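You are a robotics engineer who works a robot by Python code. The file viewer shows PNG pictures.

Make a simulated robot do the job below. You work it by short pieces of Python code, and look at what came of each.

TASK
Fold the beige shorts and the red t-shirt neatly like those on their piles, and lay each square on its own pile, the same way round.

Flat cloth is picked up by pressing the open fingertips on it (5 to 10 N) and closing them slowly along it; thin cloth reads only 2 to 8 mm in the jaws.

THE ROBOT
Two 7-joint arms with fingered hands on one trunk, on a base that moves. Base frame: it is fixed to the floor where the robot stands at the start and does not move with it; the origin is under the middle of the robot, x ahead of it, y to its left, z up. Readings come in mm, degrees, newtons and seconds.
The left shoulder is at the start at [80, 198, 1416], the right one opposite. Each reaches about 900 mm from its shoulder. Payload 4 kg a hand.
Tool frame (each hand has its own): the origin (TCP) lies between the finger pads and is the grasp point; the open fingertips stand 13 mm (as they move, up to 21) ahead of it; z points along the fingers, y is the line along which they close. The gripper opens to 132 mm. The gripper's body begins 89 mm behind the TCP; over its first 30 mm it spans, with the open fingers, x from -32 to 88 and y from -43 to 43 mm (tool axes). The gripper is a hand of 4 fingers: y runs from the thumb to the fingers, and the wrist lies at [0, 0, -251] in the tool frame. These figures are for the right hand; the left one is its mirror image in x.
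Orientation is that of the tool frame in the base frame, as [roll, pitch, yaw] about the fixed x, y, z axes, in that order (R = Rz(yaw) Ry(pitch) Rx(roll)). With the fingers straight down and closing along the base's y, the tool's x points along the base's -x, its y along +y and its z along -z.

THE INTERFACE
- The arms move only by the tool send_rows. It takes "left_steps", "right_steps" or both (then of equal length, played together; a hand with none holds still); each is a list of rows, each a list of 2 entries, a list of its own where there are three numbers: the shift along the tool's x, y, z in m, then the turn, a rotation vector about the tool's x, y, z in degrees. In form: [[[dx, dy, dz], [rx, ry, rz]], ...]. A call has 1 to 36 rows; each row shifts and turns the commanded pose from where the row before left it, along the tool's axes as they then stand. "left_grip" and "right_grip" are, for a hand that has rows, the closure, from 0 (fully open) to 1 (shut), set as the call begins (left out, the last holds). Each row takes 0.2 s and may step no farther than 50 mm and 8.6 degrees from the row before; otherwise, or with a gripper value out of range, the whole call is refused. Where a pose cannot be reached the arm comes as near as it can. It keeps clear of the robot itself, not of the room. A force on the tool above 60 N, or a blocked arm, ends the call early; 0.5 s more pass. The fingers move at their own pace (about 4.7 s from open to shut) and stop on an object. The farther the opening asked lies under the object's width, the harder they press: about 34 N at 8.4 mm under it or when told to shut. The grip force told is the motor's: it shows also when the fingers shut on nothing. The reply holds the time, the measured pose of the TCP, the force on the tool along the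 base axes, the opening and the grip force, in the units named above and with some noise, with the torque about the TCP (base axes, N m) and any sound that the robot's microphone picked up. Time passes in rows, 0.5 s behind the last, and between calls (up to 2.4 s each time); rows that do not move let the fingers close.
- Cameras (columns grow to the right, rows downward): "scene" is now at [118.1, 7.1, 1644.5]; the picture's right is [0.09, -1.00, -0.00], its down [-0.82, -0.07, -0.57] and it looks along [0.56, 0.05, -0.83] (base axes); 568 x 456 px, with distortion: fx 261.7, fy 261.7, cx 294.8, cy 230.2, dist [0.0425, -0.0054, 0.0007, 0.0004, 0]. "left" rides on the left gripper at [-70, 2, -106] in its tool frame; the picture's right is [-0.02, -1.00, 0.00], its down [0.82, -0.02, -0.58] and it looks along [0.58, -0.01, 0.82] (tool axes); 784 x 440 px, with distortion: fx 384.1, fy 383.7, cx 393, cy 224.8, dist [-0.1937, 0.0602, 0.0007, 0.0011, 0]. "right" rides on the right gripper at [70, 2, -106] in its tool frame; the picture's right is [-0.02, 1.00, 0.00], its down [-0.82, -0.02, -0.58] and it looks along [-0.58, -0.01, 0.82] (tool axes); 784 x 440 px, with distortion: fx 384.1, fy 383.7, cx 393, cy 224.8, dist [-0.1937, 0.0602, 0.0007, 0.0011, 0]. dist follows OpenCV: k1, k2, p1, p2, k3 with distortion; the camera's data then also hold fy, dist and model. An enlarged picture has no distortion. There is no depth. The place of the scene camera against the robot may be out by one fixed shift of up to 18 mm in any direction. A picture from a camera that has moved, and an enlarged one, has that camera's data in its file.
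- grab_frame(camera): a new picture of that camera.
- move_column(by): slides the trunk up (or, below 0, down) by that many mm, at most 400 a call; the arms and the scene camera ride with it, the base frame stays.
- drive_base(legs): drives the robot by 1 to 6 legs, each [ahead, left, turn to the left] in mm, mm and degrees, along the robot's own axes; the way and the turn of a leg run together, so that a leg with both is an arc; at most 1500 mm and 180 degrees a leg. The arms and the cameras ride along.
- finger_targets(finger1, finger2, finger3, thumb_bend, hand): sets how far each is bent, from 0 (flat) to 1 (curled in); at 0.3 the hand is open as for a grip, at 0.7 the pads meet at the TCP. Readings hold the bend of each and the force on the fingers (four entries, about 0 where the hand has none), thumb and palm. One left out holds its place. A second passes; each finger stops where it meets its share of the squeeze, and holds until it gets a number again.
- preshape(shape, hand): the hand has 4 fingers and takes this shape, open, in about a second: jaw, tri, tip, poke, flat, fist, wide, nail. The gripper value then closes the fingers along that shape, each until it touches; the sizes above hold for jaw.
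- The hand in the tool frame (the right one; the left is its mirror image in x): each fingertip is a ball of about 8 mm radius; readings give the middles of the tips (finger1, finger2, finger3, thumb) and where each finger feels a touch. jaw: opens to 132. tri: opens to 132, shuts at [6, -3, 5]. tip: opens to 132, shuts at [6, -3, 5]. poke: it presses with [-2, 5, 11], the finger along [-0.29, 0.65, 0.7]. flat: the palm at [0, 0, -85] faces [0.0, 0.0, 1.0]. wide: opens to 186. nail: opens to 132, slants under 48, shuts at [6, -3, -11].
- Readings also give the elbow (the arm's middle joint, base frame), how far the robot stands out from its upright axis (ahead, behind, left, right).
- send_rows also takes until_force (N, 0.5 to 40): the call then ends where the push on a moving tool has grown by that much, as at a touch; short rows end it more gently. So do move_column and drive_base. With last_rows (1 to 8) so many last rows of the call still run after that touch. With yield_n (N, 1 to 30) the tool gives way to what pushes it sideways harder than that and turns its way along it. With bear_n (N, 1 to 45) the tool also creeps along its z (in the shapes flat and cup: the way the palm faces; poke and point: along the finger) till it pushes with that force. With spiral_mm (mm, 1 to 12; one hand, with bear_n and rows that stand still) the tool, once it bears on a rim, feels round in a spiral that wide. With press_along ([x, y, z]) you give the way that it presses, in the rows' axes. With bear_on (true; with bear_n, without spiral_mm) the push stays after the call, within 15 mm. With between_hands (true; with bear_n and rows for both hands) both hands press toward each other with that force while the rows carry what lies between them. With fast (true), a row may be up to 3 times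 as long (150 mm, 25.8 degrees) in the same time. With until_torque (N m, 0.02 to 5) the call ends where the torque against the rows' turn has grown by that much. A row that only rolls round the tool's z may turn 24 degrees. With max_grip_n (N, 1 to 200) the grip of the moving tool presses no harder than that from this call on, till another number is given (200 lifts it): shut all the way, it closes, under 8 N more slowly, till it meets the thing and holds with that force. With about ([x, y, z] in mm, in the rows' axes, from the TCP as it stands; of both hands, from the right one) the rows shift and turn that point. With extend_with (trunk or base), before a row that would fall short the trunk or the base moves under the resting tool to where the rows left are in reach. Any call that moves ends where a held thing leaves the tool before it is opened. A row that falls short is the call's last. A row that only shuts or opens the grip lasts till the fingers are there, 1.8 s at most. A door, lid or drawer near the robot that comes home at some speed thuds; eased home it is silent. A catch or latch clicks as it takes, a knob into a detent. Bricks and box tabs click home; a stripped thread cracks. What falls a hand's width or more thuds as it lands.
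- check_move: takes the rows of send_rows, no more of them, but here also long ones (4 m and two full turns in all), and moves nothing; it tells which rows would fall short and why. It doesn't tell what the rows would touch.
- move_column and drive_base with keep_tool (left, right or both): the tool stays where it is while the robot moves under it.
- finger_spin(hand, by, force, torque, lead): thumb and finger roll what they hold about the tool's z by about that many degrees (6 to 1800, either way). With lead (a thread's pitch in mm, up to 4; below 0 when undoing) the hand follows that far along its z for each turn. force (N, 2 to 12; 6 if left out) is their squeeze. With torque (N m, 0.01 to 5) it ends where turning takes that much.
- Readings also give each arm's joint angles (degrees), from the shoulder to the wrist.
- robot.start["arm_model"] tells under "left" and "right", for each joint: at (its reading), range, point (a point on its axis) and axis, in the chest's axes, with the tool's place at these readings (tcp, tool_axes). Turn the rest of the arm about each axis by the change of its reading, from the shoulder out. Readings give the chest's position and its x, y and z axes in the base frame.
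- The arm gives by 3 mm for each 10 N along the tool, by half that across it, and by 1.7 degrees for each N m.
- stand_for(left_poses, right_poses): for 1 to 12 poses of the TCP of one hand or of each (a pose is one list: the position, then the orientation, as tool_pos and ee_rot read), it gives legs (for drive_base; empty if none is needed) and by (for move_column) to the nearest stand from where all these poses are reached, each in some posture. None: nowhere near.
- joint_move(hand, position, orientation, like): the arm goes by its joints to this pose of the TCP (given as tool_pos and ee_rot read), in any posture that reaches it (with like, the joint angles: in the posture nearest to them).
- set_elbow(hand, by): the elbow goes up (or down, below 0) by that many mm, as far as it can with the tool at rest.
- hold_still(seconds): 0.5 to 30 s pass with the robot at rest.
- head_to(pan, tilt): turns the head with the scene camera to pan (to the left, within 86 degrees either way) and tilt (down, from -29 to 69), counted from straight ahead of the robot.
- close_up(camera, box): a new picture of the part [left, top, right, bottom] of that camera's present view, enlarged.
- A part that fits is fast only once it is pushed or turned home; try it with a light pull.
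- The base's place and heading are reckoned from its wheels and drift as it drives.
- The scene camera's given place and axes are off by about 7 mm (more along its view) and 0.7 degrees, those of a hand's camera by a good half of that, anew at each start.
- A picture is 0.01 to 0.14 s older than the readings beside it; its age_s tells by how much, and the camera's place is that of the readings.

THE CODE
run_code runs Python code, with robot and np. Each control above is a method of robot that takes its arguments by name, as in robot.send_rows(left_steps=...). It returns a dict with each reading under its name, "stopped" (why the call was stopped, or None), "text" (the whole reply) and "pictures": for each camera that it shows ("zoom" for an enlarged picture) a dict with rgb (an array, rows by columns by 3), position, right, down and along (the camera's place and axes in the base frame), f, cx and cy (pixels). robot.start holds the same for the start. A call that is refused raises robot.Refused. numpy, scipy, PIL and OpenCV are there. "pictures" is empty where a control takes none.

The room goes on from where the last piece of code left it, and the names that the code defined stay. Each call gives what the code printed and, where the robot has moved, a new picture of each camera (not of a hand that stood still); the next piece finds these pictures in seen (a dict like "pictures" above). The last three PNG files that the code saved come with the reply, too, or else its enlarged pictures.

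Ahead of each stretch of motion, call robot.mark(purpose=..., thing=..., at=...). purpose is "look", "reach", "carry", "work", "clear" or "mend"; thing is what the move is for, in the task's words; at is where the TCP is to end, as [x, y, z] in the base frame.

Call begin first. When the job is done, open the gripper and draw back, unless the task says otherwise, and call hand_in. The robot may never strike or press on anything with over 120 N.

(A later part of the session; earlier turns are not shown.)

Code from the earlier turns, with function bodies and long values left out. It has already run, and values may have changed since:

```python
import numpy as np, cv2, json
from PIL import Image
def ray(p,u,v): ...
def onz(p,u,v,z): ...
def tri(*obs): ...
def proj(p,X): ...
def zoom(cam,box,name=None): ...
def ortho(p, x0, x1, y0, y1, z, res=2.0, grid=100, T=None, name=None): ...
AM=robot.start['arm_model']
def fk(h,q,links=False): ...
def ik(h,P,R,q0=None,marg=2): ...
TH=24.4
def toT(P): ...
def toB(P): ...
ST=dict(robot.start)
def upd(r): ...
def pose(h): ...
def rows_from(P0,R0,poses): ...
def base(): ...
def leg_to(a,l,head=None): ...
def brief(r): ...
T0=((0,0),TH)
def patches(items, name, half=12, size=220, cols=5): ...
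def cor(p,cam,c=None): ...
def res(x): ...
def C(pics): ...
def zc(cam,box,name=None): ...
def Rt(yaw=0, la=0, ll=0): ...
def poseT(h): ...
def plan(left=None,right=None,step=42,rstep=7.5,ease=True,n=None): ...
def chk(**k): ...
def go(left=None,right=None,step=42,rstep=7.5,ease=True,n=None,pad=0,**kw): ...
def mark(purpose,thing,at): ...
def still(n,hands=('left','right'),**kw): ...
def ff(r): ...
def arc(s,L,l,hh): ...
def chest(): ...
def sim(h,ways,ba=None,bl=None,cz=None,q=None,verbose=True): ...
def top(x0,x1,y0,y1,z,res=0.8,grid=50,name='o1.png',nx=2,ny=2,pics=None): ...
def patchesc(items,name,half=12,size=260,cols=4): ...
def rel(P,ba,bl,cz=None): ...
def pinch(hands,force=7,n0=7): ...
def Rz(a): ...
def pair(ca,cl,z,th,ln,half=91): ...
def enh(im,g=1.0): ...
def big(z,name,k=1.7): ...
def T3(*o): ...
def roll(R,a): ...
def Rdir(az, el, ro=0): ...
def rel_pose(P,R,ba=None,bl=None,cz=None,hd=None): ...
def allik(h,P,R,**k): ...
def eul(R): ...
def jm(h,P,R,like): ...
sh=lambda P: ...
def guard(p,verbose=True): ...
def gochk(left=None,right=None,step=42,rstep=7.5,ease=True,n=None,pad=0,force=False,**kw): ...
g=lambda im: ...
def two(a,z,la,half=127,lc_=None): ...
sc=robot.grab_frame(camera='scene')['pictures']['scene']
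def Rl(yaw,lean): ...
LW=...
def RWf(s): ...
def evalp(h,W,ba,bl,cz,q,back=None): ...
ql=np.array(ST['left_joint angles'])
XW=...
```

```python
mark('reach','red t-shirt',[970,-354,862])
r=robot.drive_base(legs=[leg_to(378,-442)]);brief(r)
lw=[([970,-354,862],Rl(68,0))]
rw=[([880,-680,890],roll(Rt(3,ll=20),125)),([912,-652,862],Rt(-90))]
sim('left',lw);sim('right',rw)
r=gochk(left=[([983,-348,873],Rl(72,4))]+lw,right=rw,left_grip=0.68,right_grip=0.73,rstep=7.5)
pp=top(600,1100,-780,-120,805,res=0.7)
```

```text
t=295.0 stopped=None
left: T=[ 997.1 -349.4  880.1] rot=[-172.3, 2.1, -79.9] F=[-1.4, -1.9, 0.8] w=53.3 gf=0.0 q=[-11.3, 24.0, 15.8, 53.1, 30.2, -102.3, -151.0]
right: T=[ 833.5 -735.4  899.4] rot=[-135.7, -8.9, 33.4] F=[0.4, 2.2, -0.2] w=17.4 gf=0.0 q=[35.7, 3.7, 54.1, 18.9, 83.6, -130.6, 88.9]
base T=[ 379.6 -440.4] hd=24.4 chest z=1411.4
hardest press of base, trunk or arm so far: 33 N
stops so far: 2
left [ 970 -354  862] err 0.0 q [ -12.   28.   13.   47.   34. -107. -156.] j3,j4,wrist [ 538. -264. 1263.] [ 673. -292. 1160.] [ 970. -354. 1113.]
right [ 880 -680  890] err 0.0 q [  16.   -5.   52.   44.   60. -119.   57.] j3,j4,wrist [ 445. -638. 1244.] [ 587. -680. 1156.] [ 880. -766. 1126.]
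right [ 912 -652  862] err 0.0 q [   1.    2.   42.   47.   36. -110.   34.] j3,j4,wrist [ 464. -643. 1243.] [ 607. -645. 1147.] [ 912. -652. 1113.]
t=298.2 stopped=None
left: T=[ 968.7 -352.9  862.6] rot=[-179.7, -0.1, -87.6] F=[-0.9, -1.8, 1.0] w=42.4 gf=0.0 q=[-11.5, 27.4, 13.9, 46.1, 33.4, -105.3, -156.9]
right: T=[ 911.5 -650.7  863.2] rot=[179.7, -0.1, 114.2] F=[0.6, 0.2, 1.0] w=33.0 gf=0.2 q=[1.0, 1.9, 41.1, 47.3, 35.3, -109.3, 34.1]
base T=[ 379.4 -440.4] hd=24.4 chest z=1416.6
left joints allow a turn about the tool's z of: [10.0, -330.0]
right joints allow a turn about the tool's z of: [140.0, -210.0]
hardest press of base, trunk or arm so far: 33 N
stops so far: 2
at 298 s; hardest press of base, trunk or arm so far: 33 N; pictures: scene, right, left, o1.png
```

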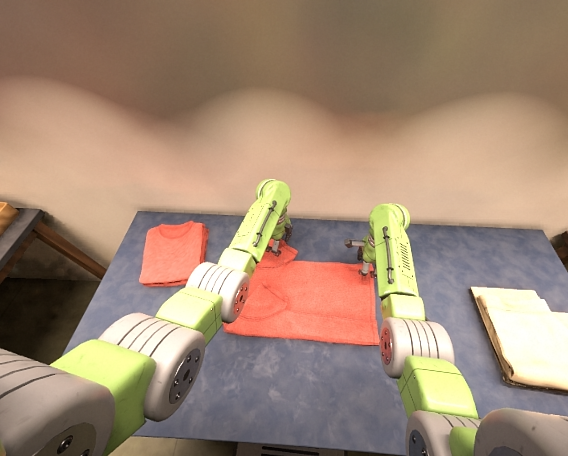

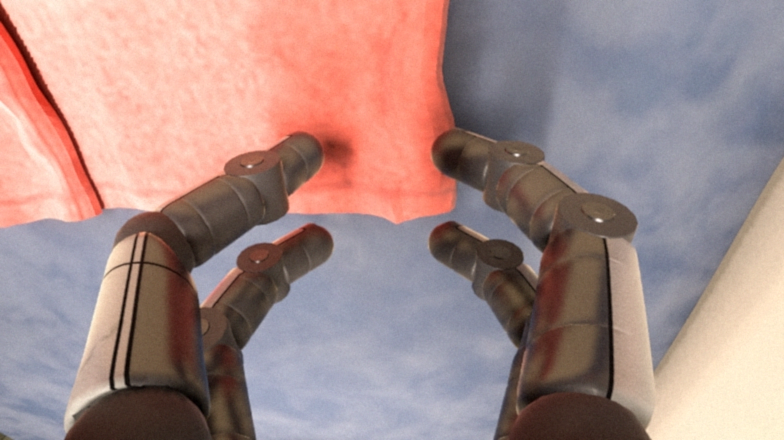

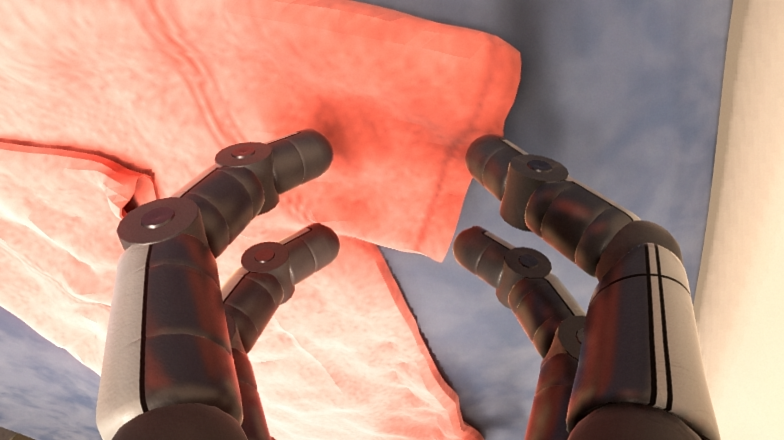

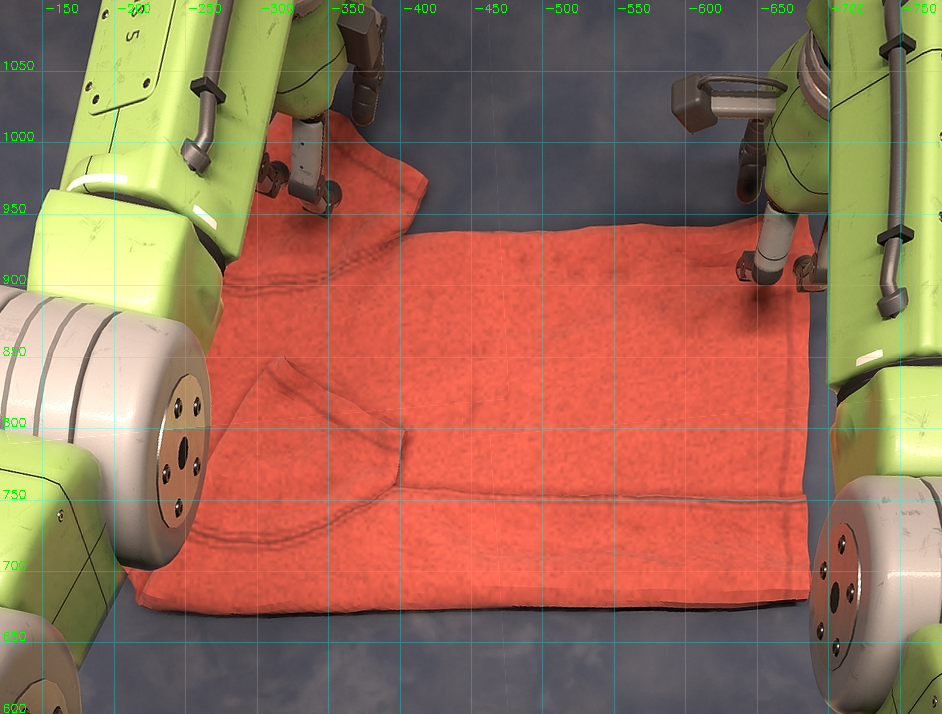

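```python
S=C(seen)
def tipsmark(im,h,x1,y1,res,P=None,R=None):
    P0,R0=pose(h);P=P0 if P is None else toB(P);R=R0 if R is None else R
    for t in ST[h+'_fingertips']:
        q=toT(P+R@np.array(t));cv2.circle(im,(int((y1-q[1])/res),int((x1-q[0])/res)),int(8/res),(0,0,255),1)
    return im
a=tipsmark(ortho([S['left']],860,1060,-450,-250,806,res=0.35,grid=20,T=T0),'left',1060,-250,0.35)
b=tipsmark(ortho([S['right']],810,1010,-750,-550,806,res=0.35,grid=20,T=T0),'right',1010,-550,0.35)
Image.fromarray(np.hstack([a,b])).save('o1.png')
```

```text
at 298 s; hardest press of base, trunk or arm so far: 33 N; pictures: o1.png
```

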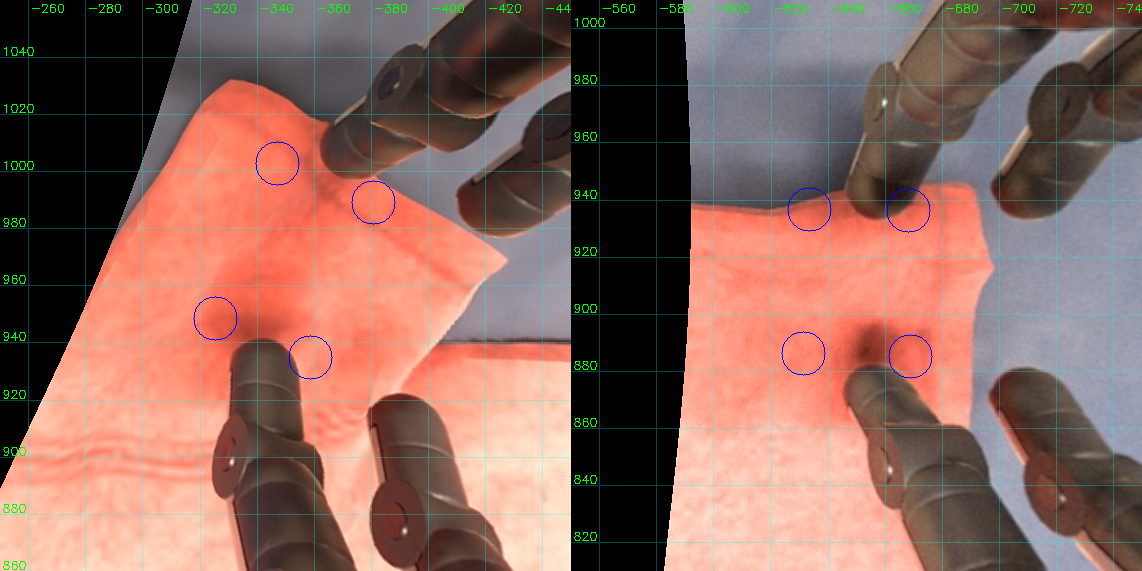

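```python
mark('reach','red t-shirt',[969,-354,816])
r=gochk(left=[([969,-354,820],Rl(68,0))],right=[([910,-657,820],Rt(-90))],step=20)
r=still(8,bear_n=7)
if min(r['left_contact_force'][2],r['right_contact_force'][2])<4.5: r=still(5,bear_n=7)
PL,_=poseT('left');PR,_=poseT('right')
nl=np.array([-np.cos(np.radians(-22)),-np.sin(np.radians(-22)),0])
r=go(left=[(PL+15*nl,None)],right=[(PR+[-12,0,0],None)],n=9,ease=False,pad=1,left_grip=1,right_grip=1,bear_n=7)
if min(r['left_gripper_force'],r['right_gripper_force'])<20: r=still(2)
_=zc('left',[270,60,520,290],'za.png');_=zc('right',[270,60,520,290],'zb.png')
```

```text
t=299.6 stopped=None
left: T=[ 968.1 -354.5  819.9] rot=[-179.9, -0.1, -87.5] F=[-1.6, -0.8, 0.7] w=42.4 gf=0.1 q=[-11.7, 33.7, 6.1, 38.5, 28.0, -93.2, -162.1]
right: T=[ 908.9 -657.8  819.9] rot=[-179.9, 0.1, 114.8] F=[0.5, -0.6, 1.0] w=33.0 gf=0.1 q=[1.8, 5.9, 33.9, 43.6, 30.8, -100.3, 28.6]
base T=[ 379.4 -440.4] hd=24.4 chest z=1416.6
left joints allow a turn about the tool's z of: [10.0, -340.0]
right joints allow a turn about the tool's z of: [140.0, -200.0]
hardest press of base, trunk or arm so far: 33 N
stops so far: 2
t=301.7 stopped=None
left: T=[ 969.5 -354.1  815.8] rot=[-180.0, 0.0, -87.5] F=[-2.4, -2.4, 8.0] w=42.9 gf=0.1 q=[-11.6, 35.6, 4.5, 36.4, 27.1, -91.1, -163.0]
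right: T=[ 908.8 -658.1  813.9] rot=[-179.9, 0.1, 114.7] F=[0.7, -0.1, 3.7] w=26.8 gf=3.8 q=[1.8, 6.9, 32.6, 42.8, 30.1, -98.9, 27.9]
base T=[ 379.4 -440.4] hd=24.3 chest z=1416.6
left joints allow a turn about the tool's z of: [0.0, -340.0]
right joints allow a turn about the tool's z of: [150.0, -200.0]
hardest press of base, trunk or arm so far: 33 N
stops so far: 2
t=303.0 stopped=None
left: T=[ 969.4 -354.3  815.8] rot=[-179.9, 0.0, -87.5] F=[-2.1, -1.5, 6.5] w=42.9 gf=0.2 q=[-11.7, 35.6, 4.4, 36.4, 27.0, -90.9, -163.0]
right: T=[ 908.9 -657.6  815.2] rot=[-179.9, 0.1, 114.8] F=[1.3, -0.7, 7.8] w=21.3 gf=1.1 q=[1.8, 6.8, 32.8, 42.8, 30.2, -99.0, 28.0]
base T=[ 379.4 -440.4] hd=24.4 chest z=1416.7
left joints allow a turn about the tool's z of: [10.0, -340.0]
right joints allow a turn about the tool's z of: [150.0, -200.0]
hardest press of base, trunk or arm so far: 33 N
stops so far: 2
t=305.5 stopped=None
left: T=[ 956.2 -348.8  816.2] rot=[-179.7, -0.1, -87.4] F=[1.4, -1.2, 6.6] w=0.0 gf=33.9 q=[-11.3, 29.4, 8.1, 42.0, 28.7, -94.8, -161.7]
right: T=[ 898.7 -657.7  812.7] rot=[179.9, 0.1, 114.7] F=[1.8, 1.6, 7.6] w=14.3 gf=34.2 q=[1.9, 4.0, 34.1, 44.7, 30.4, -99.3, 28.0]
base T=[ 379.4 -440.4] hd=24.3 chest z=1416.7
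left joints allow a turn about the tool's z of: [10.0, -340.0]
right joints allow a turn about the tool's z of: [150.0, -200.0]
hardest press of base, trunk or arm so far: 33 N
stops so far: 2
at 306 s; hardest press of base, trunk or arm so far: 33 N; pictures: scene, right, left, za.png, zb.png
```

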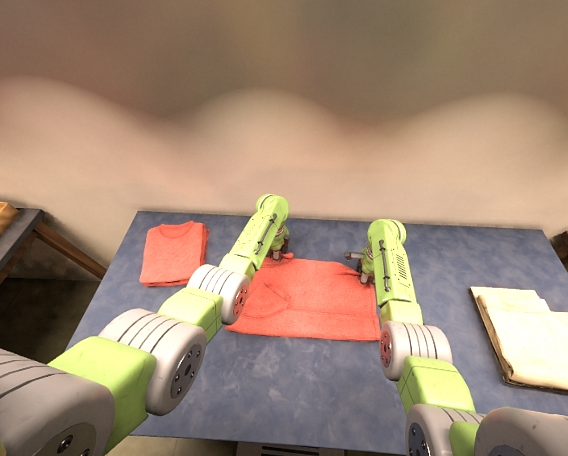

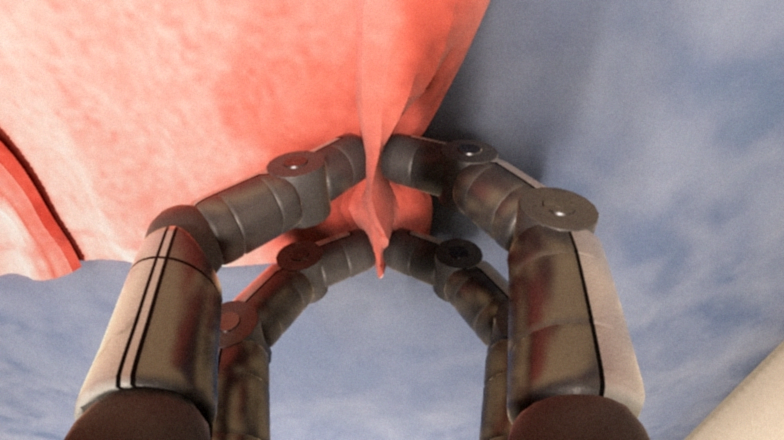

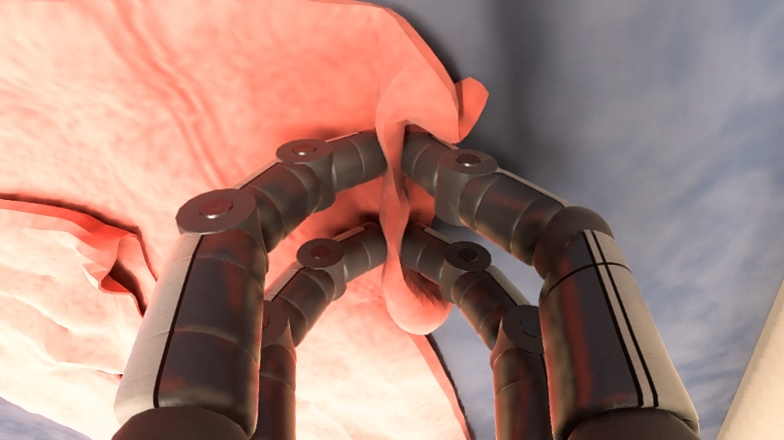

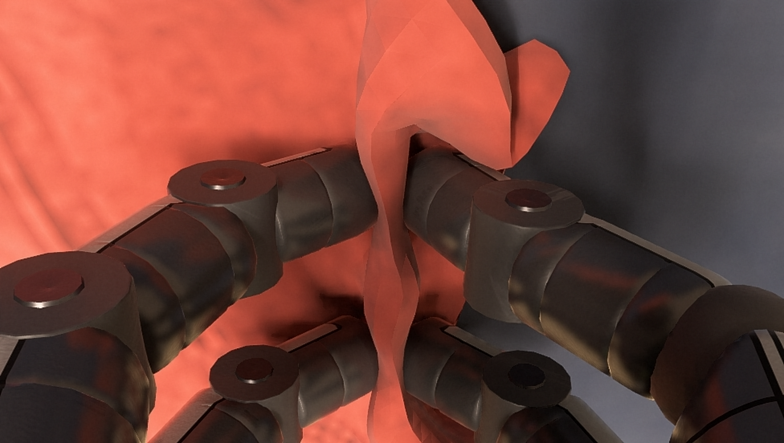

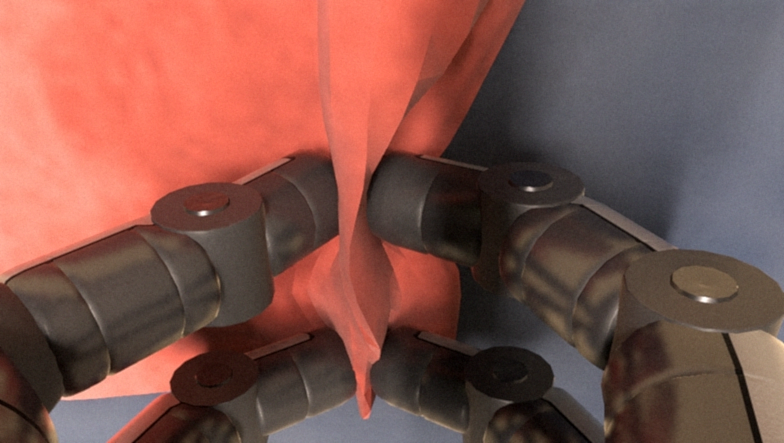

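```python
lw=[([943,-350,848],Rl(70,7)),([910,-351,880],Rl(77,19)),([862,-351,894],Rl(88,32)),([814,-349,880],Rl(99,44)),([778,-346,850],Rl(107,53))]
f=lambda la:Rt(-90,la=la)
rw=[([896,-657,824],f(8)),([888,-657,836],f(20)),([876,-657,844],f(32)),([862,-657,845],f(44)),([848,-657,843],f(53))]
sim('left',lw);sim('right',rw)
mark('work','red t-shirt',lw[-1][0])
r=gochk(left=lw,right=rw,step=18,rstep=5)
pp=top(600,1100,-780,-120,812,res=0.7)
```

```text
left [ 943 -350  848] err 0.0 q [ -11.   15.   17.   59.   32. -101. -157.] j3,j4,wrist [ 499. -254. 1254.] [ 615. -278. 1130.] [ 914. -340. 1097.]
left [ 910 -351  880] err 0.0 q [ -13.   -4.   23.   81.   29.  -97. -151.] j3,j4,wrist [ 446. -243. 1249.] [ 532. -263. 1102.] [ 830. -333. 1118.]
left [ 862 -351  894] err 0.0 q [ -20.  -20.   22.   98.   13.  -82. -137.] j3,j4,wrist [ 403. -226. 1259.] [ 441. -240. 1092.] [ 729. -346. 1107.]
left [ 814 -349  880] err 0.0 q [ -35.  -28.   15.  103.  -14.  -71. -107.] j3,j4,wrist [ 394. -201. 1268.] [ 393. -200. 1096.] [ 642. -376. 1061.]
left [ 778 -346  850] err 0.0 q [-51. -26.   9.  96. -32. -78. -72.] j3,j4,wrist [ 411. -188. 1266.] [ 402. -177. 1095.] [ 586. -405. 1001.]
right [ 896 -657  824] err 0.0 q [  2.  -5.  37.  55.  29. -94.  26.] j3,j4,wrist [ 440. -640. 1250.] [ 559. -645. 1126.] [ 861. -657. 1073.]
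right [ 888 -657  836] err 0.0 q [  2. -18.  38.  69.  24. -82.  21.] j3,j4,wrist [ 405. -638. 1257.] [ 498. -643. 1112.] [ 802. -657. 1072.]
right [ 876 -657  844] err 0.0 q [  3. -27.  36.  79.  20. -65.  14.] j3,j4,wrist [ 380. -637. 1267.] [ 440. -640. 1107.] [ 743. -657. 1057.]
right [ 862 -657  845] err 0.0 q [  4. -33.  30.  84.  16. -44.   5.] j3,j4,wrist [ 364. -634. 1276.] [ 392. -636. 1107.] [ 687. -657. 1026.]
right [ 848 -657  843] err 0.0 q [  5. -35.  25.  86.  17. -26.  -6.] j3,j4,wrist [ 359. -633. 1280.] [ 363. -633. 1108.] [ 647. -657.  994.]
t=309.9 stopped=None
left: T=[ 775.7 -345.5  847.3] rot=[-127.3, 0.2, -48.7] F=[-3.0, -0.3, 0.5] w=0.0 gf=33.9 q=[-51.0, -28.0, 12.7, 93.6, -32.2, -77.7, -72.0]
right: T=[ 846.6 -657.2  839.8] rot=[127.2, -0.1, 114.1] F=[1.4, -3.9, 2.6] w=13.0 gf=34.5 q=[4.3, -36.0, 25.8, 84.5, 15.6, -25.2, -4.7]
base T=[ 379.4 -440.4] hd=24.3 chest z=1416.6
left joints allow a turn about the tool's z of: [100.0, -240.0]
right joints allow a turn about the tool's z of: [180.0, -170.0]
hardest press of base, trunk or arm so far: 33 N
stops so far: 2
at 310 s; hardest press of base, trunk or arm so far: 33 N; pictures: scene, right, left, o1.png
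```

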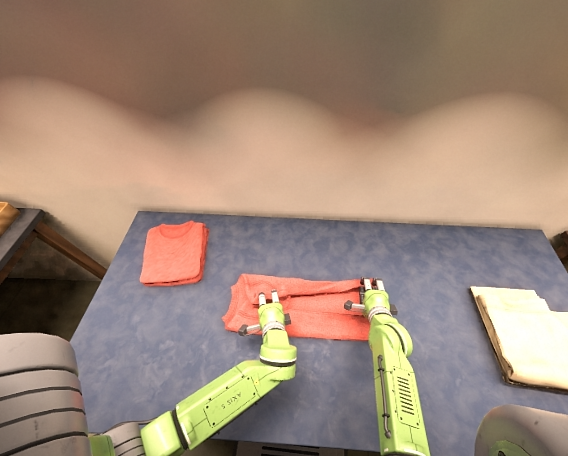

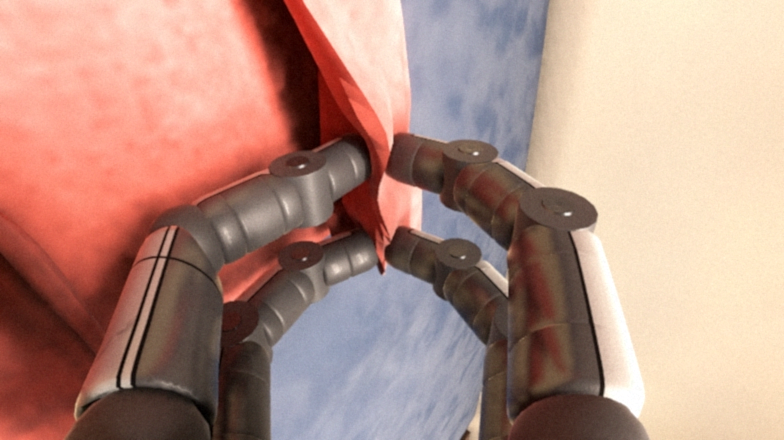

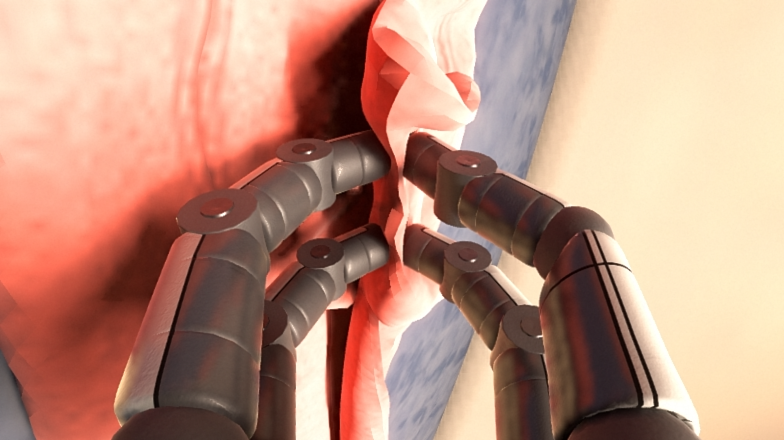

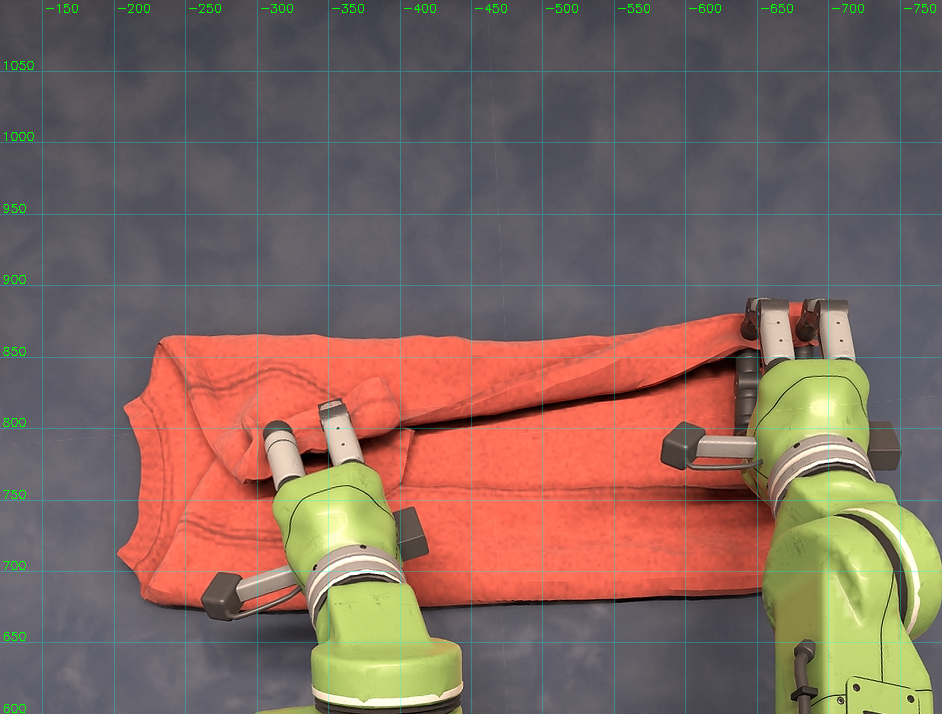

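```python
mark('clear','red t-shirt',[775,-657,858])
r=gochk(left=[([772,-346,862],None)],right=[([845,-657,857],None)],n=8,ease=False,pad=1,left_grip=0.62,right_grip=0.62)
if r and r['stopped'] is None:
    r=robot.drive_base(legs=[leg_to(310,-436)]);brief(r)
pp=top(600,1100,-780,-120,812,res=0.7)
```

```text
t=312.2 stopped=None
left: T=[ 771.8 -345.2  862.5] rot=[-127.3, 0.2, -48.6] F=[-1.5, -1.2, -1.3] w=51.0 gf=0.0 q=[-51.8, -29.9, 14.1, 96.5, -30.6, -80.3, -72.6]
right: T=[ 845.1 -657.2  857.1] rot=[127.1, -0.1, 114.1] F=[0.9, -2.8, 0.7] w=32.5 gf=0.8 q=[4.3, -38.3, 27.7, 87.5, 15.5, -28.2, -3.0]
base T=[ 379.4 -440.4] hd=24.4 chest z=1416.6
left joints allow a turn about the tool's z of: [100.0, -240.0]
right joints allow a turn about the tool's z of: [180.0, -170.0]
hardest press of base, trunk or arm so far: 33 N
stops so far: 2
t=314.0 stopped=None
left: T=[ 698.3 -340.3  863.6] rot=[-127.1, 0.1, -48.6] F=[-2.0, -2.2, 0.6] w=51.0 gf=0.1 q=[-52.0, -29.9, 14.1, 96.5, -30.6, -80.4, -72.4]
right: T=[ 771.9 -652.1  859. ] rot=[126.9, 0.0, 114.1] F=[0.6, -3.2, 1.7] w=50.7 gf=0.1 q=[4.4, -38.3, 27.6, 87.5, 15.5, -28.1, -3.0]
base T=[ 306.  -439.8] hd=24.0 chest z=1416.7
hardest press of base, trunk or arm so far: 33 N
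stops so far: 2
at 314 s; hardest press of base, trunk or arm so far: 33 N; pictures: scene, right, left, o1.png
```

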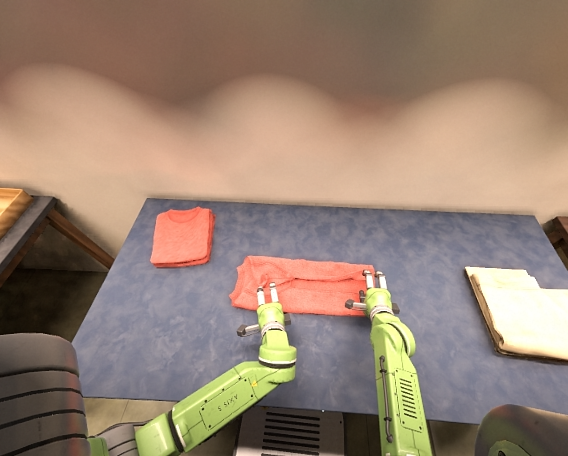

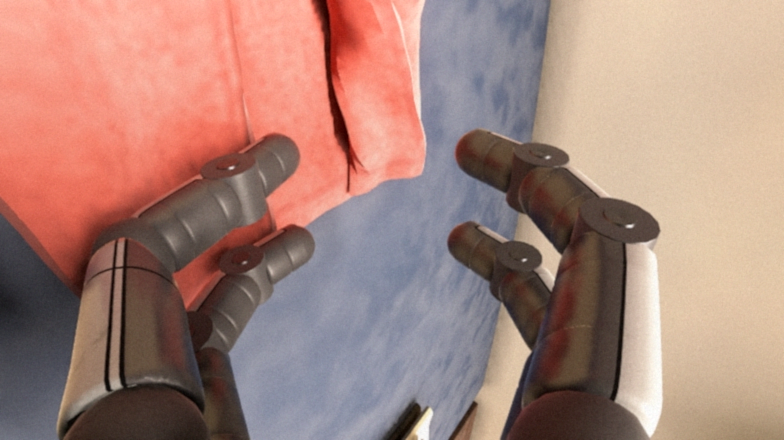

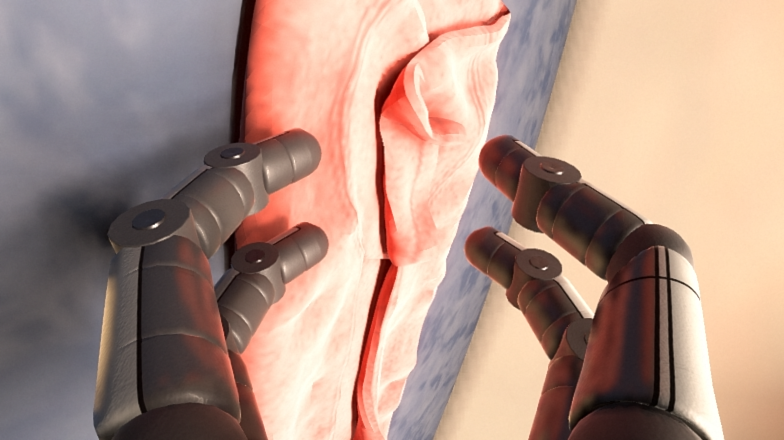

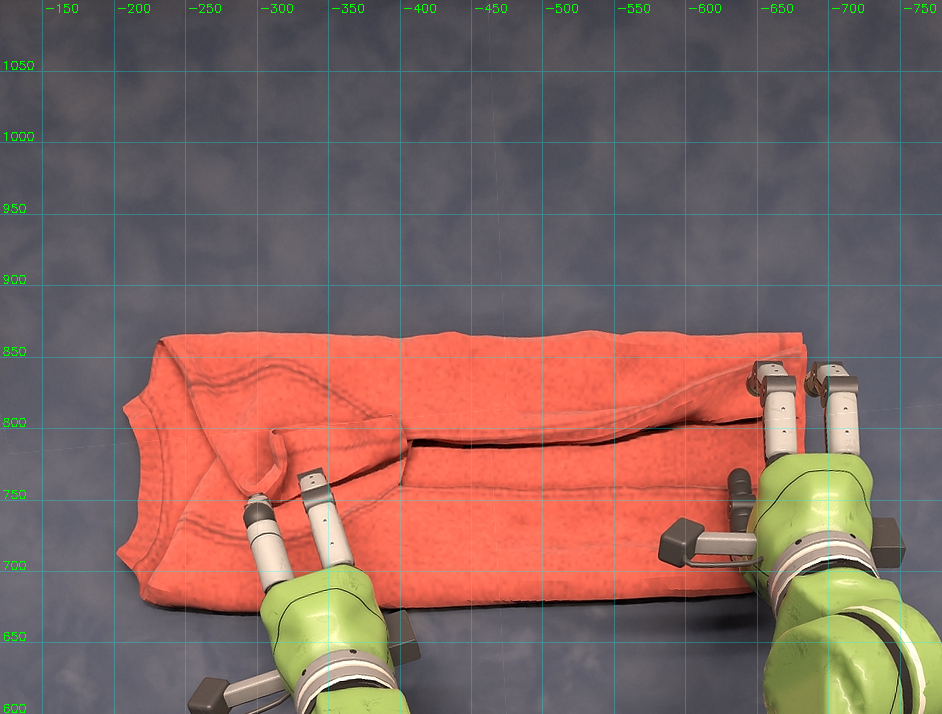

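```python
hl=zc('left',[330,0,540,290],'za.png');hr=zc('right',[280,0,480,230],'zb.png')
hs=zc('scene',[235,248,315,312],'zs.png')
```

```text
at 314 s; hardest press of base, trunk or arm so far: 33 N; pictures: za.png, zb.png, zs.png
```

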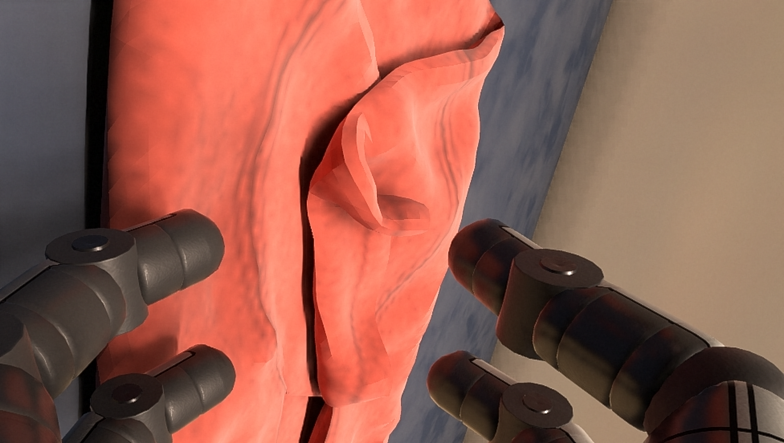

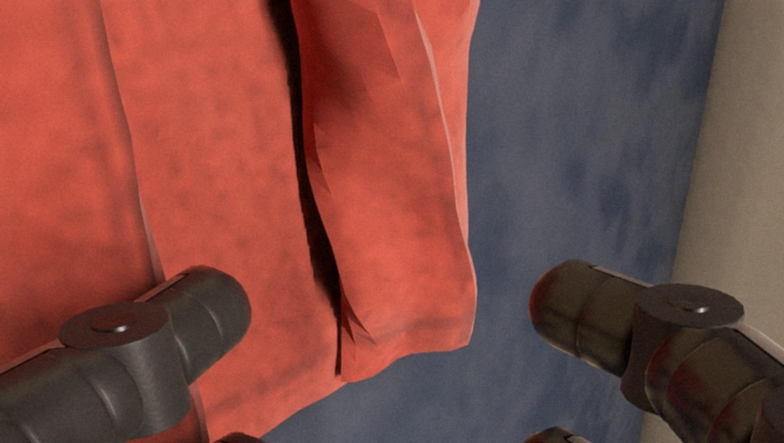

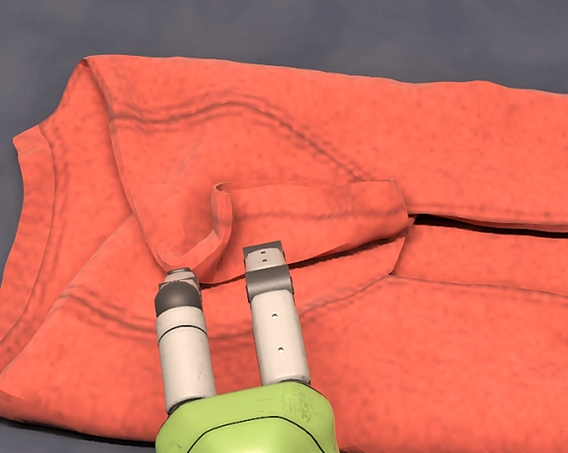

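```python
hs2=zc('scene',[325,252,390,304],'zs.png')
for nm,a,b in(('sleeve tip',(216,184),(383,229)),('underarm corner',(393,181),(385,395)),('shoulder',(85,58),(503,25)),('near sleeve corner',(415,216),(322,398)),('cross',(134,213),(379,79))):
    print(nm,T3((hs,*a),(hl,*b)))
S=C(seen)
ims=[]
for z in(812,820,828):
    ims.append(np.vstack([ortho([hl],700,900,-430,-230,z,res=0.5,grid=20,T=T0),ortho([hs],700,900,-430,-230,z,res=0.5,grid=20,T=T0)]))
Image.fromarray(np.hstack(ims)).save('o1.png')
ims=[]
for z in(812,820,828):
    ims.append(np.vstack([ortho([hr],740,900,-720,-560,z,res=0.4,grid=20,T=T0),ortho([hs2],740,900,-720,-560,z,res=0.4,grid=20,T=T0)]))
Image.fromarray(np.hstack(ims)).save('o2.png')
```

```text
sleeve tip (array([ 789.8, -319.5,  825.7]), [7.3, 7.3])
underarm corner (array([ 796.8, -397. ,  838.6]), [1.0, 1.0])
shoulder (array([ 856.8, -236.3,  822.1]), [0.6, 0.6])
near sleeve corner (array([ 791.4, -408.6,  811.2]), [0.0, 0.0])
cross (array([ 780.1, -274. ,  812.3]), [0.8, 0.8])
at 314 s; hardest press of base, trunk or arm so far: 33 N; pictures: zs.png, o1.png, o2.png
```

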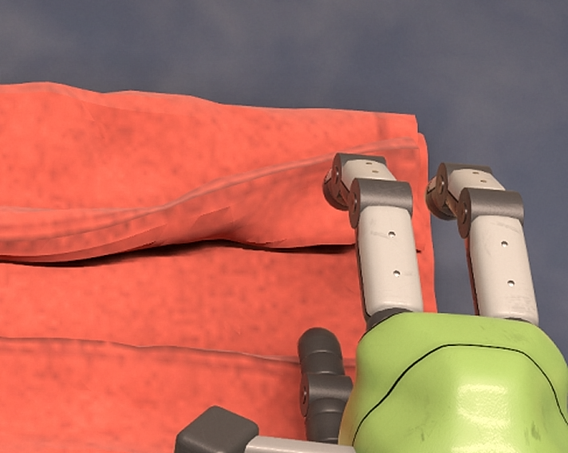

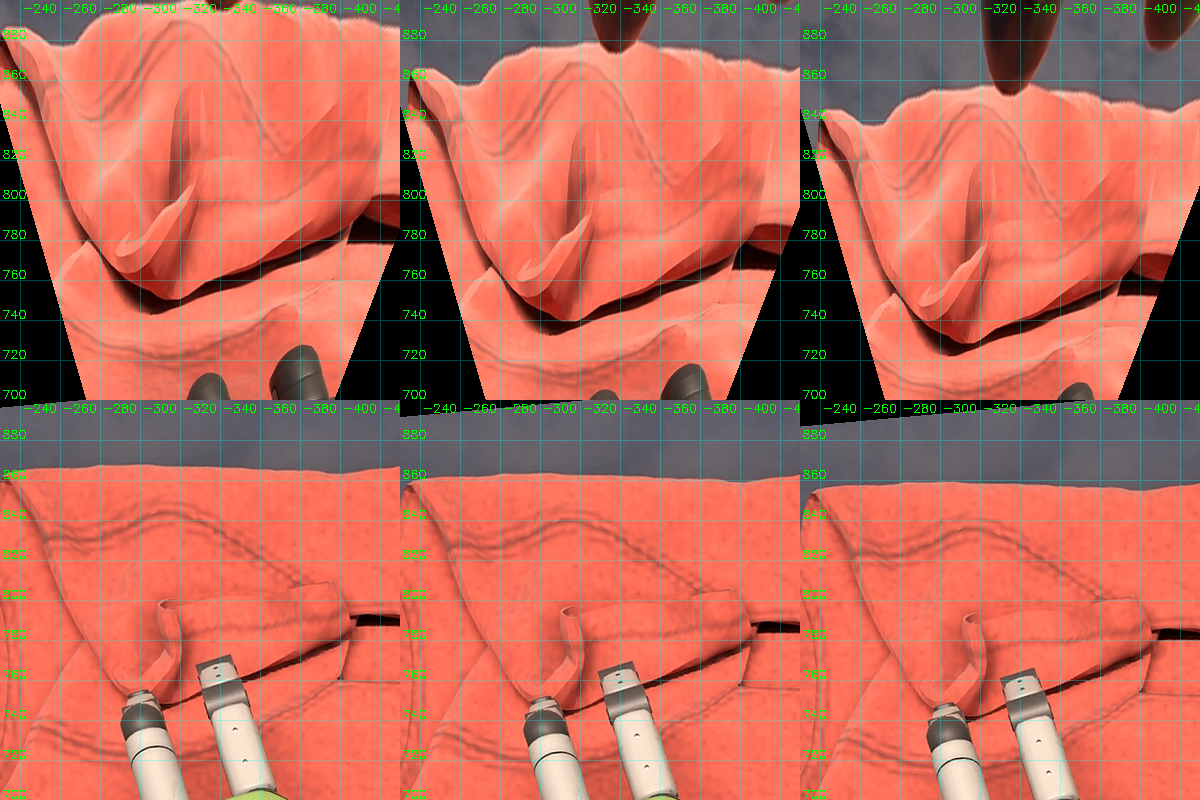

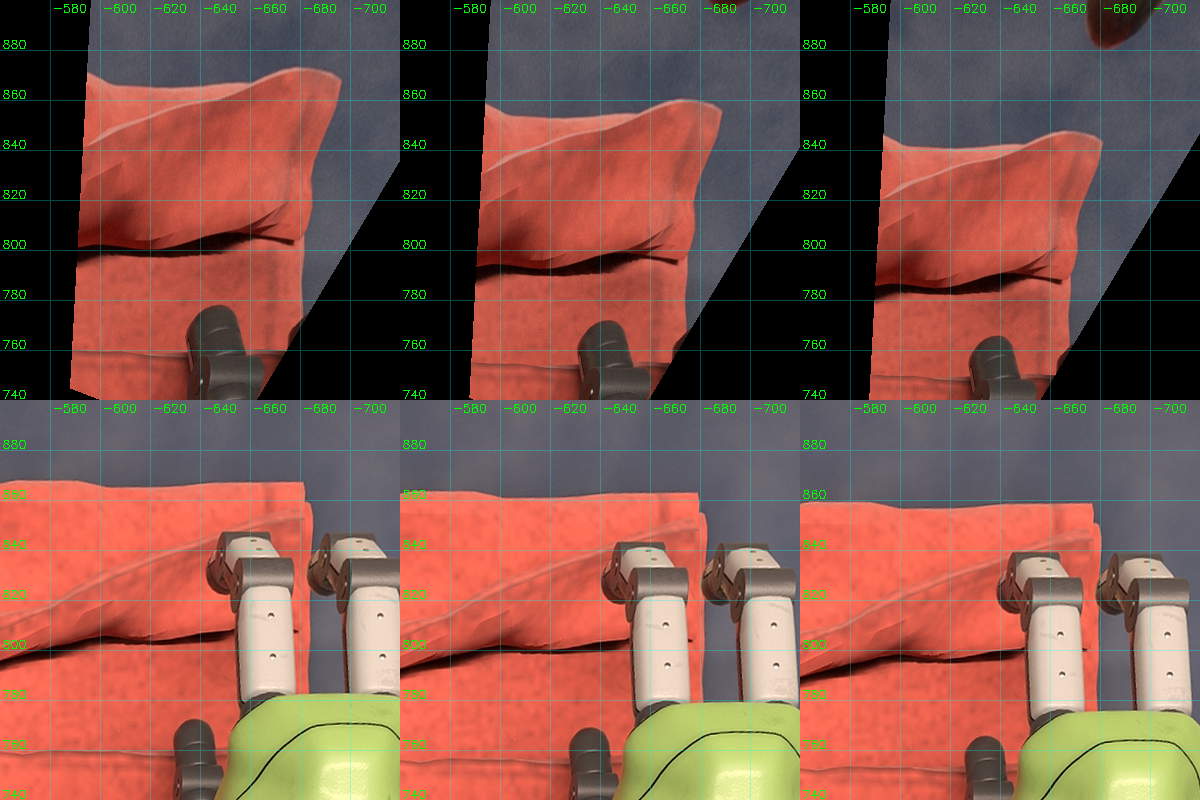

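```python
def rake(a,l,zb,yaw,lam=10,half=48):
    R=Rl(yaw,-lam) if yaw>0 else Rz(yaw+90)@Rt(-90,la=-lam)
    c=[Rz(-TH)@R@np.array([0,s*half,5]) for s in(1,-1)];d=min(c,key=lambda v:v[2])
    return (np.array([a,l,zb+8])-d,R)
lw0=[([725,-342,885],Rl(106,25)),rake(812,-337,858,104,5),rake(816,-336,838,104)]
rw0=[([800,-651,880],Rt(-90,la=25)),rake(878,-650,850,-90,5),rake(882,-650,832,-90)]
lw1=[rake(815,-337,821,104),rake(795,-342,819,104),rake(765,-349,819,104),rake(735,-357,824,104),rake(705,-364,830,104),rake(690,-368,862,104)]
rw1=[rake(880,-650,817,-90),rake(862,-650,816,-90),rake(835,-650,815,-90),rake(805,-650,815,-90),rake(778,-650,816,-90),rake(768,-650,850,-90)]
sim('left',lw0+lw1);sim('right',rw0+rw1)
mark('reach','red t-shirt',lw0[-1][0])
r=gochk(left=lw0,right=rw0,step=25,rstep=7,left_grip=0.39,right_grip=0.39)
if r and r['stopped'] is None:
    mark('work','red t-shirt',lw1[-1][0])
    r=gochk(left=lw1,right=rw1,step=14)
pp=top(600,1000,-780,-120,815,res=0.7)
```

```text
left [ 725 -342  885] err 0.0 q [ -28.  -25.   25.   99.   13.  -98. -106.] j3,j4,wrist [ 319. -207. 1265.] [ 353. -225. 1097.] [ 623. -371. 1113.]
left [ 766. -348.  875.] err 0.0 q [ -14.   -1.   30.   68.   48. -128. -106.] j3,j4,wrist [ 379. -240. 1249.] [ 490. -268. 1121.] [ 787. -343. 1125.]
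left [ 771. -347.  859.] err 0.0 q [ -12.    5.   27.   61.   50. -127. -108.] j3,j4,wrist [ 397. -244. 1250.] [ 514. -270. 1127.] [ 813. -337. 1107.]
left [ 770. -348.  842.] err 0.0 q [ -12.    7.   24.   59.   47. -123. -110.] j3,j4,wrist [ 400. -245. 1250.] [ 515. -271. 1125.] [ 812. -338. 1090.]
left [ 750. -353.  840.] err 0.0 q [ -14.    2.   26.   63.   48. -124. -108.] j3,j4,wrist [ 388. -242. 1249.] [ 496. -269. 1118.] [ 792. -343. 1088.]
left [ 720. -360.  840.] err 0.0 q [ -16.   -4.   28.   68.   50. -126. -105.] j3,j4,wrist [ 370. -237. 1250.] [ 468. -265. 1111.] [ 762. -350. 1088.]
left [ 690. -368.  845.] err 0.0 q [ -18.  -11.   31.   73.   51. -128. -101.] j3,j4,wrist [ 352. -231. 1252.] [ 441. -260. 1108.] [ 732. -358. 1093.]
left [ 660. -375.  851.] err 0.0 q [ -21.  -17.   34.   78.   53. -130.  -97.] j3,j4,wrist [ 336. -223. 1256.] [ 416. -254. 1107.] [ 702. -365. 1099.]
left [ 645. -379.  883.] err 0.0 q [ -23.  -23.   41.   80.   58. -138.  -90.] j3,j4,wrist [ 322. -216. 1262.] [ 404. -250. 1115.] [ 687. -369. 1131.]
right [ 800 -651  880] err 0.0 q [  3. -28.  46.  76.  25. -82.  21.] j3,j4,wrist [ 301. -632. 1269.] [ 387. -636. 1121.] [ 694. -651. 1108.]
right [ 831. -650.  867.] err 0.0 q [   1.    7.   40.   40.   37. -114.   36.] j3,j4,wrist [ 401. -636. 1251.] [ 549. -641. 1165.] [ 853. -650. 1118.]
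right [ 836. -650.  853.] err 0.0 q [   1.   17.   33.   32.   37. -113.   35.] j3,j4,wrist [ 430. -637. 1257.] [ 582. -641. 1178.] [ 879. -650. 1101.]
right [ 834. -650.  838.] err 0.0 q [   1.   19.   30.   31.   35. -109.   34.] j3,j4,wrist [ 434. -637. 1259.] [ 583. -641. 1174.] [ 877. -650. 1086.]
right [ 816. -650.  837.] err 0.0 q [   1.   12.   34.   35.   36. -112.   35.] j3,j4,wrist [ 416. -637. 1254.] [ 563. -641. 1164.] [ 859. -650. 1085.]
right [ 789. -650.  836.] err 0.0 q [   2.    4.   39.   40.   38. -115.   36.] j3,j4,wrist [ 391. -636. 1250.] [ 533. -640. 1153.] [ 832. -650. 1084.]
right [ 759. -650.  836.] err 0.0 q [   2.   -5.   44.   46.   39. -117.   38.] j3,j4,wrist [ 366. -635. 1250.] [ 501. -640. 1144.] [ 802. -650. 1084.]
right [ 732. -650.  837.] err 0.0 q [   2.  -12.   48.   51.   40. -119.   38.] j3,j4,wrist [ 345. -634. 1253.] [ 473. -639. 1138.] [ 775. -650. 1085.]
right [ 722. -650.  871.] err 0.0 q [   2.  -18.   55.   54.   45. -127.   43.] j3,j4,wrist [ 328. -634. 1257.] [ 460. -639. 1147.] [ 765. -650. 1119.]
t=316.7 stopped=None
left: T=[ 774.2 -347.9  857.4] rot=[169.9, 0.0, -51.6] F=[0.3, -2.4, -1.0] w=79.0 gf=0.1 q=[-12.4, 3.7, 28.7, 60.4, 49.8, -127.3, -107.5]
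right: T=[ 838.3 -650.8  851.2] rot=[-169.9, -0.1, 114.3] F=[0.4, 0.1, 0.7] w=79.0 gf=0.1 q=[1.5, 15.3, 35.2, 32.0, 36.9, -113.0, 35.4]
base T=[ 306.4 -439.8] hd=24.0 chest z=1416.7
left joints allow a turn about the tool's z of: [60.0, -290.0]
right joints allow a turn about the tool's z of: [140.0, -210.0]
hardest press of base, trunk or arm so far: 33 N
stops so far: 2
t=320.6 stopped=None
left: T=[ 644.8 -379.1  883.1] rot=[169.9, 0.1, -51.6] F=[-0.2, -1.4, -0.5] w=79.0 gf=0.0 q=[-22.9, -25.1, 44.2, 80.1, 57.9, -136.7, -89.8]
right: T=[ 720.7 -650.1  871.1] rot=[-169.8, -0.1, 114.3] F=[0.7, 0.9, -0.2] w=79.0 gf=0.1 q=[1.9, -21.1, 59.7, 52.1, 44.1, -125.8, 42.3]
base T=[ 306.4 -439.8] hd=24.0 chest z=1416.7
left joints allow a turn about the tool's z of: [90.0, -280.0]
right joints allow a turn about the tool's z of: [140.0, -230.0]
hardest press of base, trunk or arm so far: 33 N
stops so far: 2
at 321 s; hardest press of base, trunk or arm so far: 33 N; pictures: scene, right, left, o1.png
```

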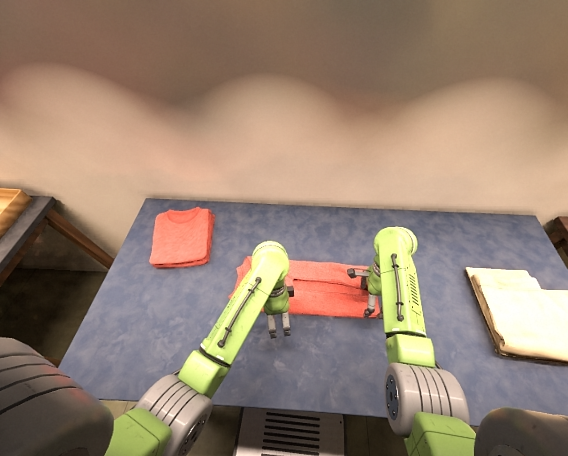

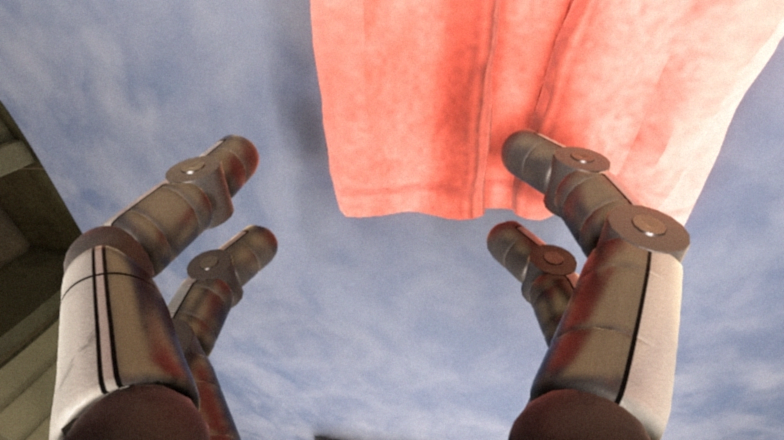

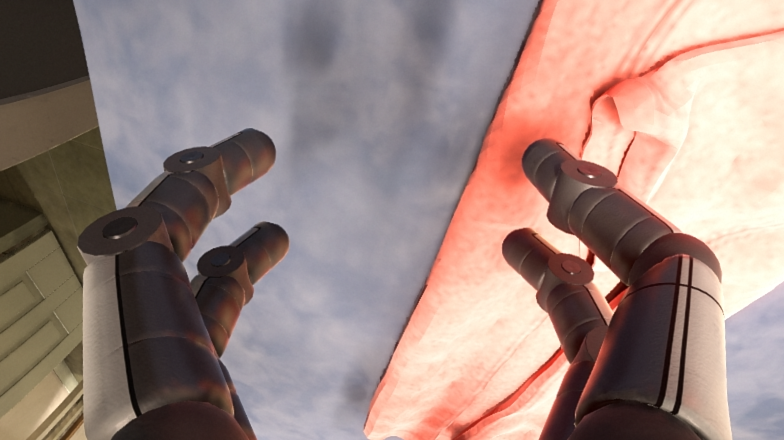

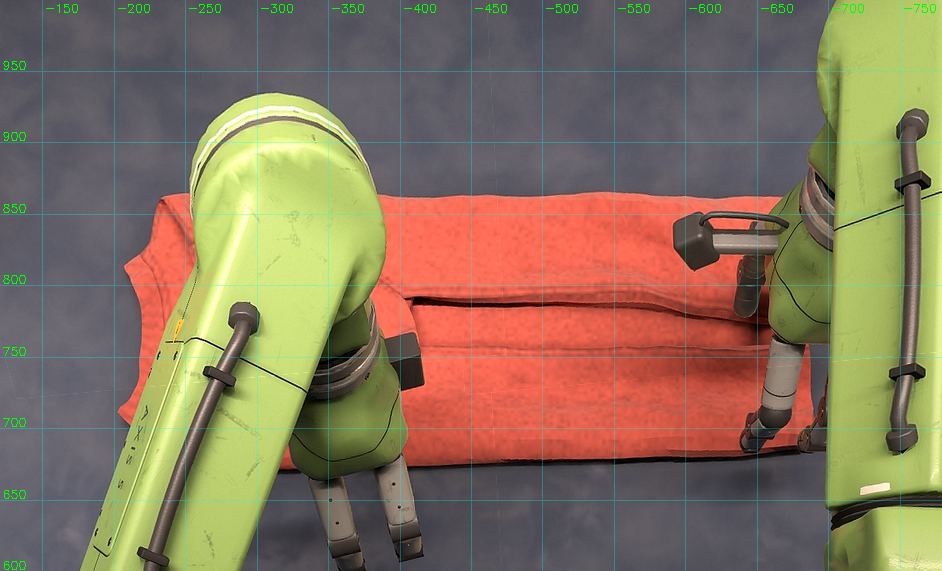

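```python
hl=zc('left',[480,20,784,330],'za.png')
S=C(seen)
ortho([S['left'],hl],660,880,-450,-220,822,res=0.35,grid=20,T=T0,name='o1.png');None
```

```text
at 321 s; hardest press of base, trunk or arm so far: 33 N; pictures: za.png, o1.png
```

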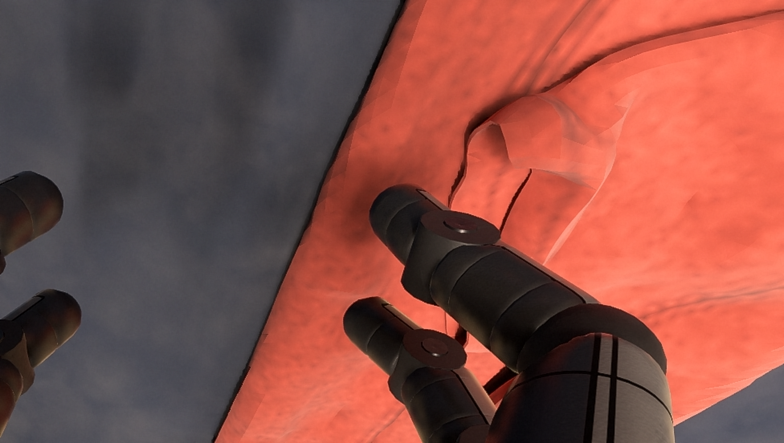

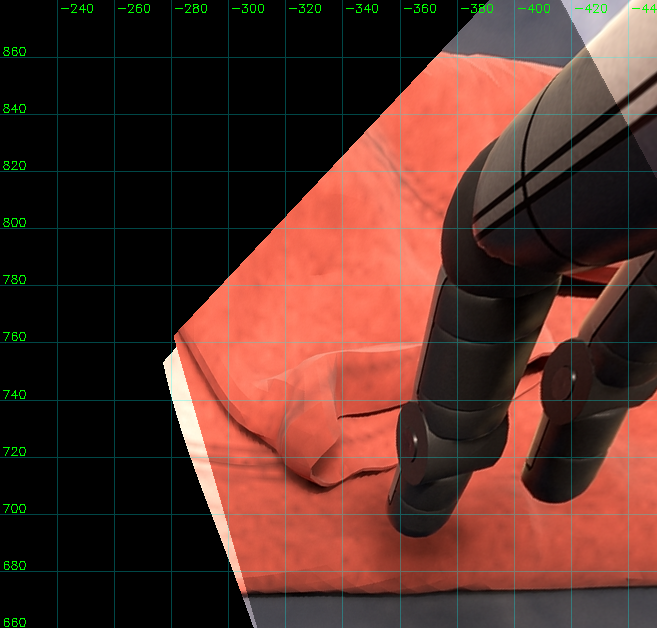

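```python
hp=zc('scene',[138,198,228,276]);big(hp,'za.png',1.7)
ortho([hp],760,1100,-140,200,833,res=0.4,grid=20,T=T0,name='o1.png');None
```

```text
at 321 s; hardest press of base, trunk or arm so far: 33 N; pictures: za.png, o1.png
```

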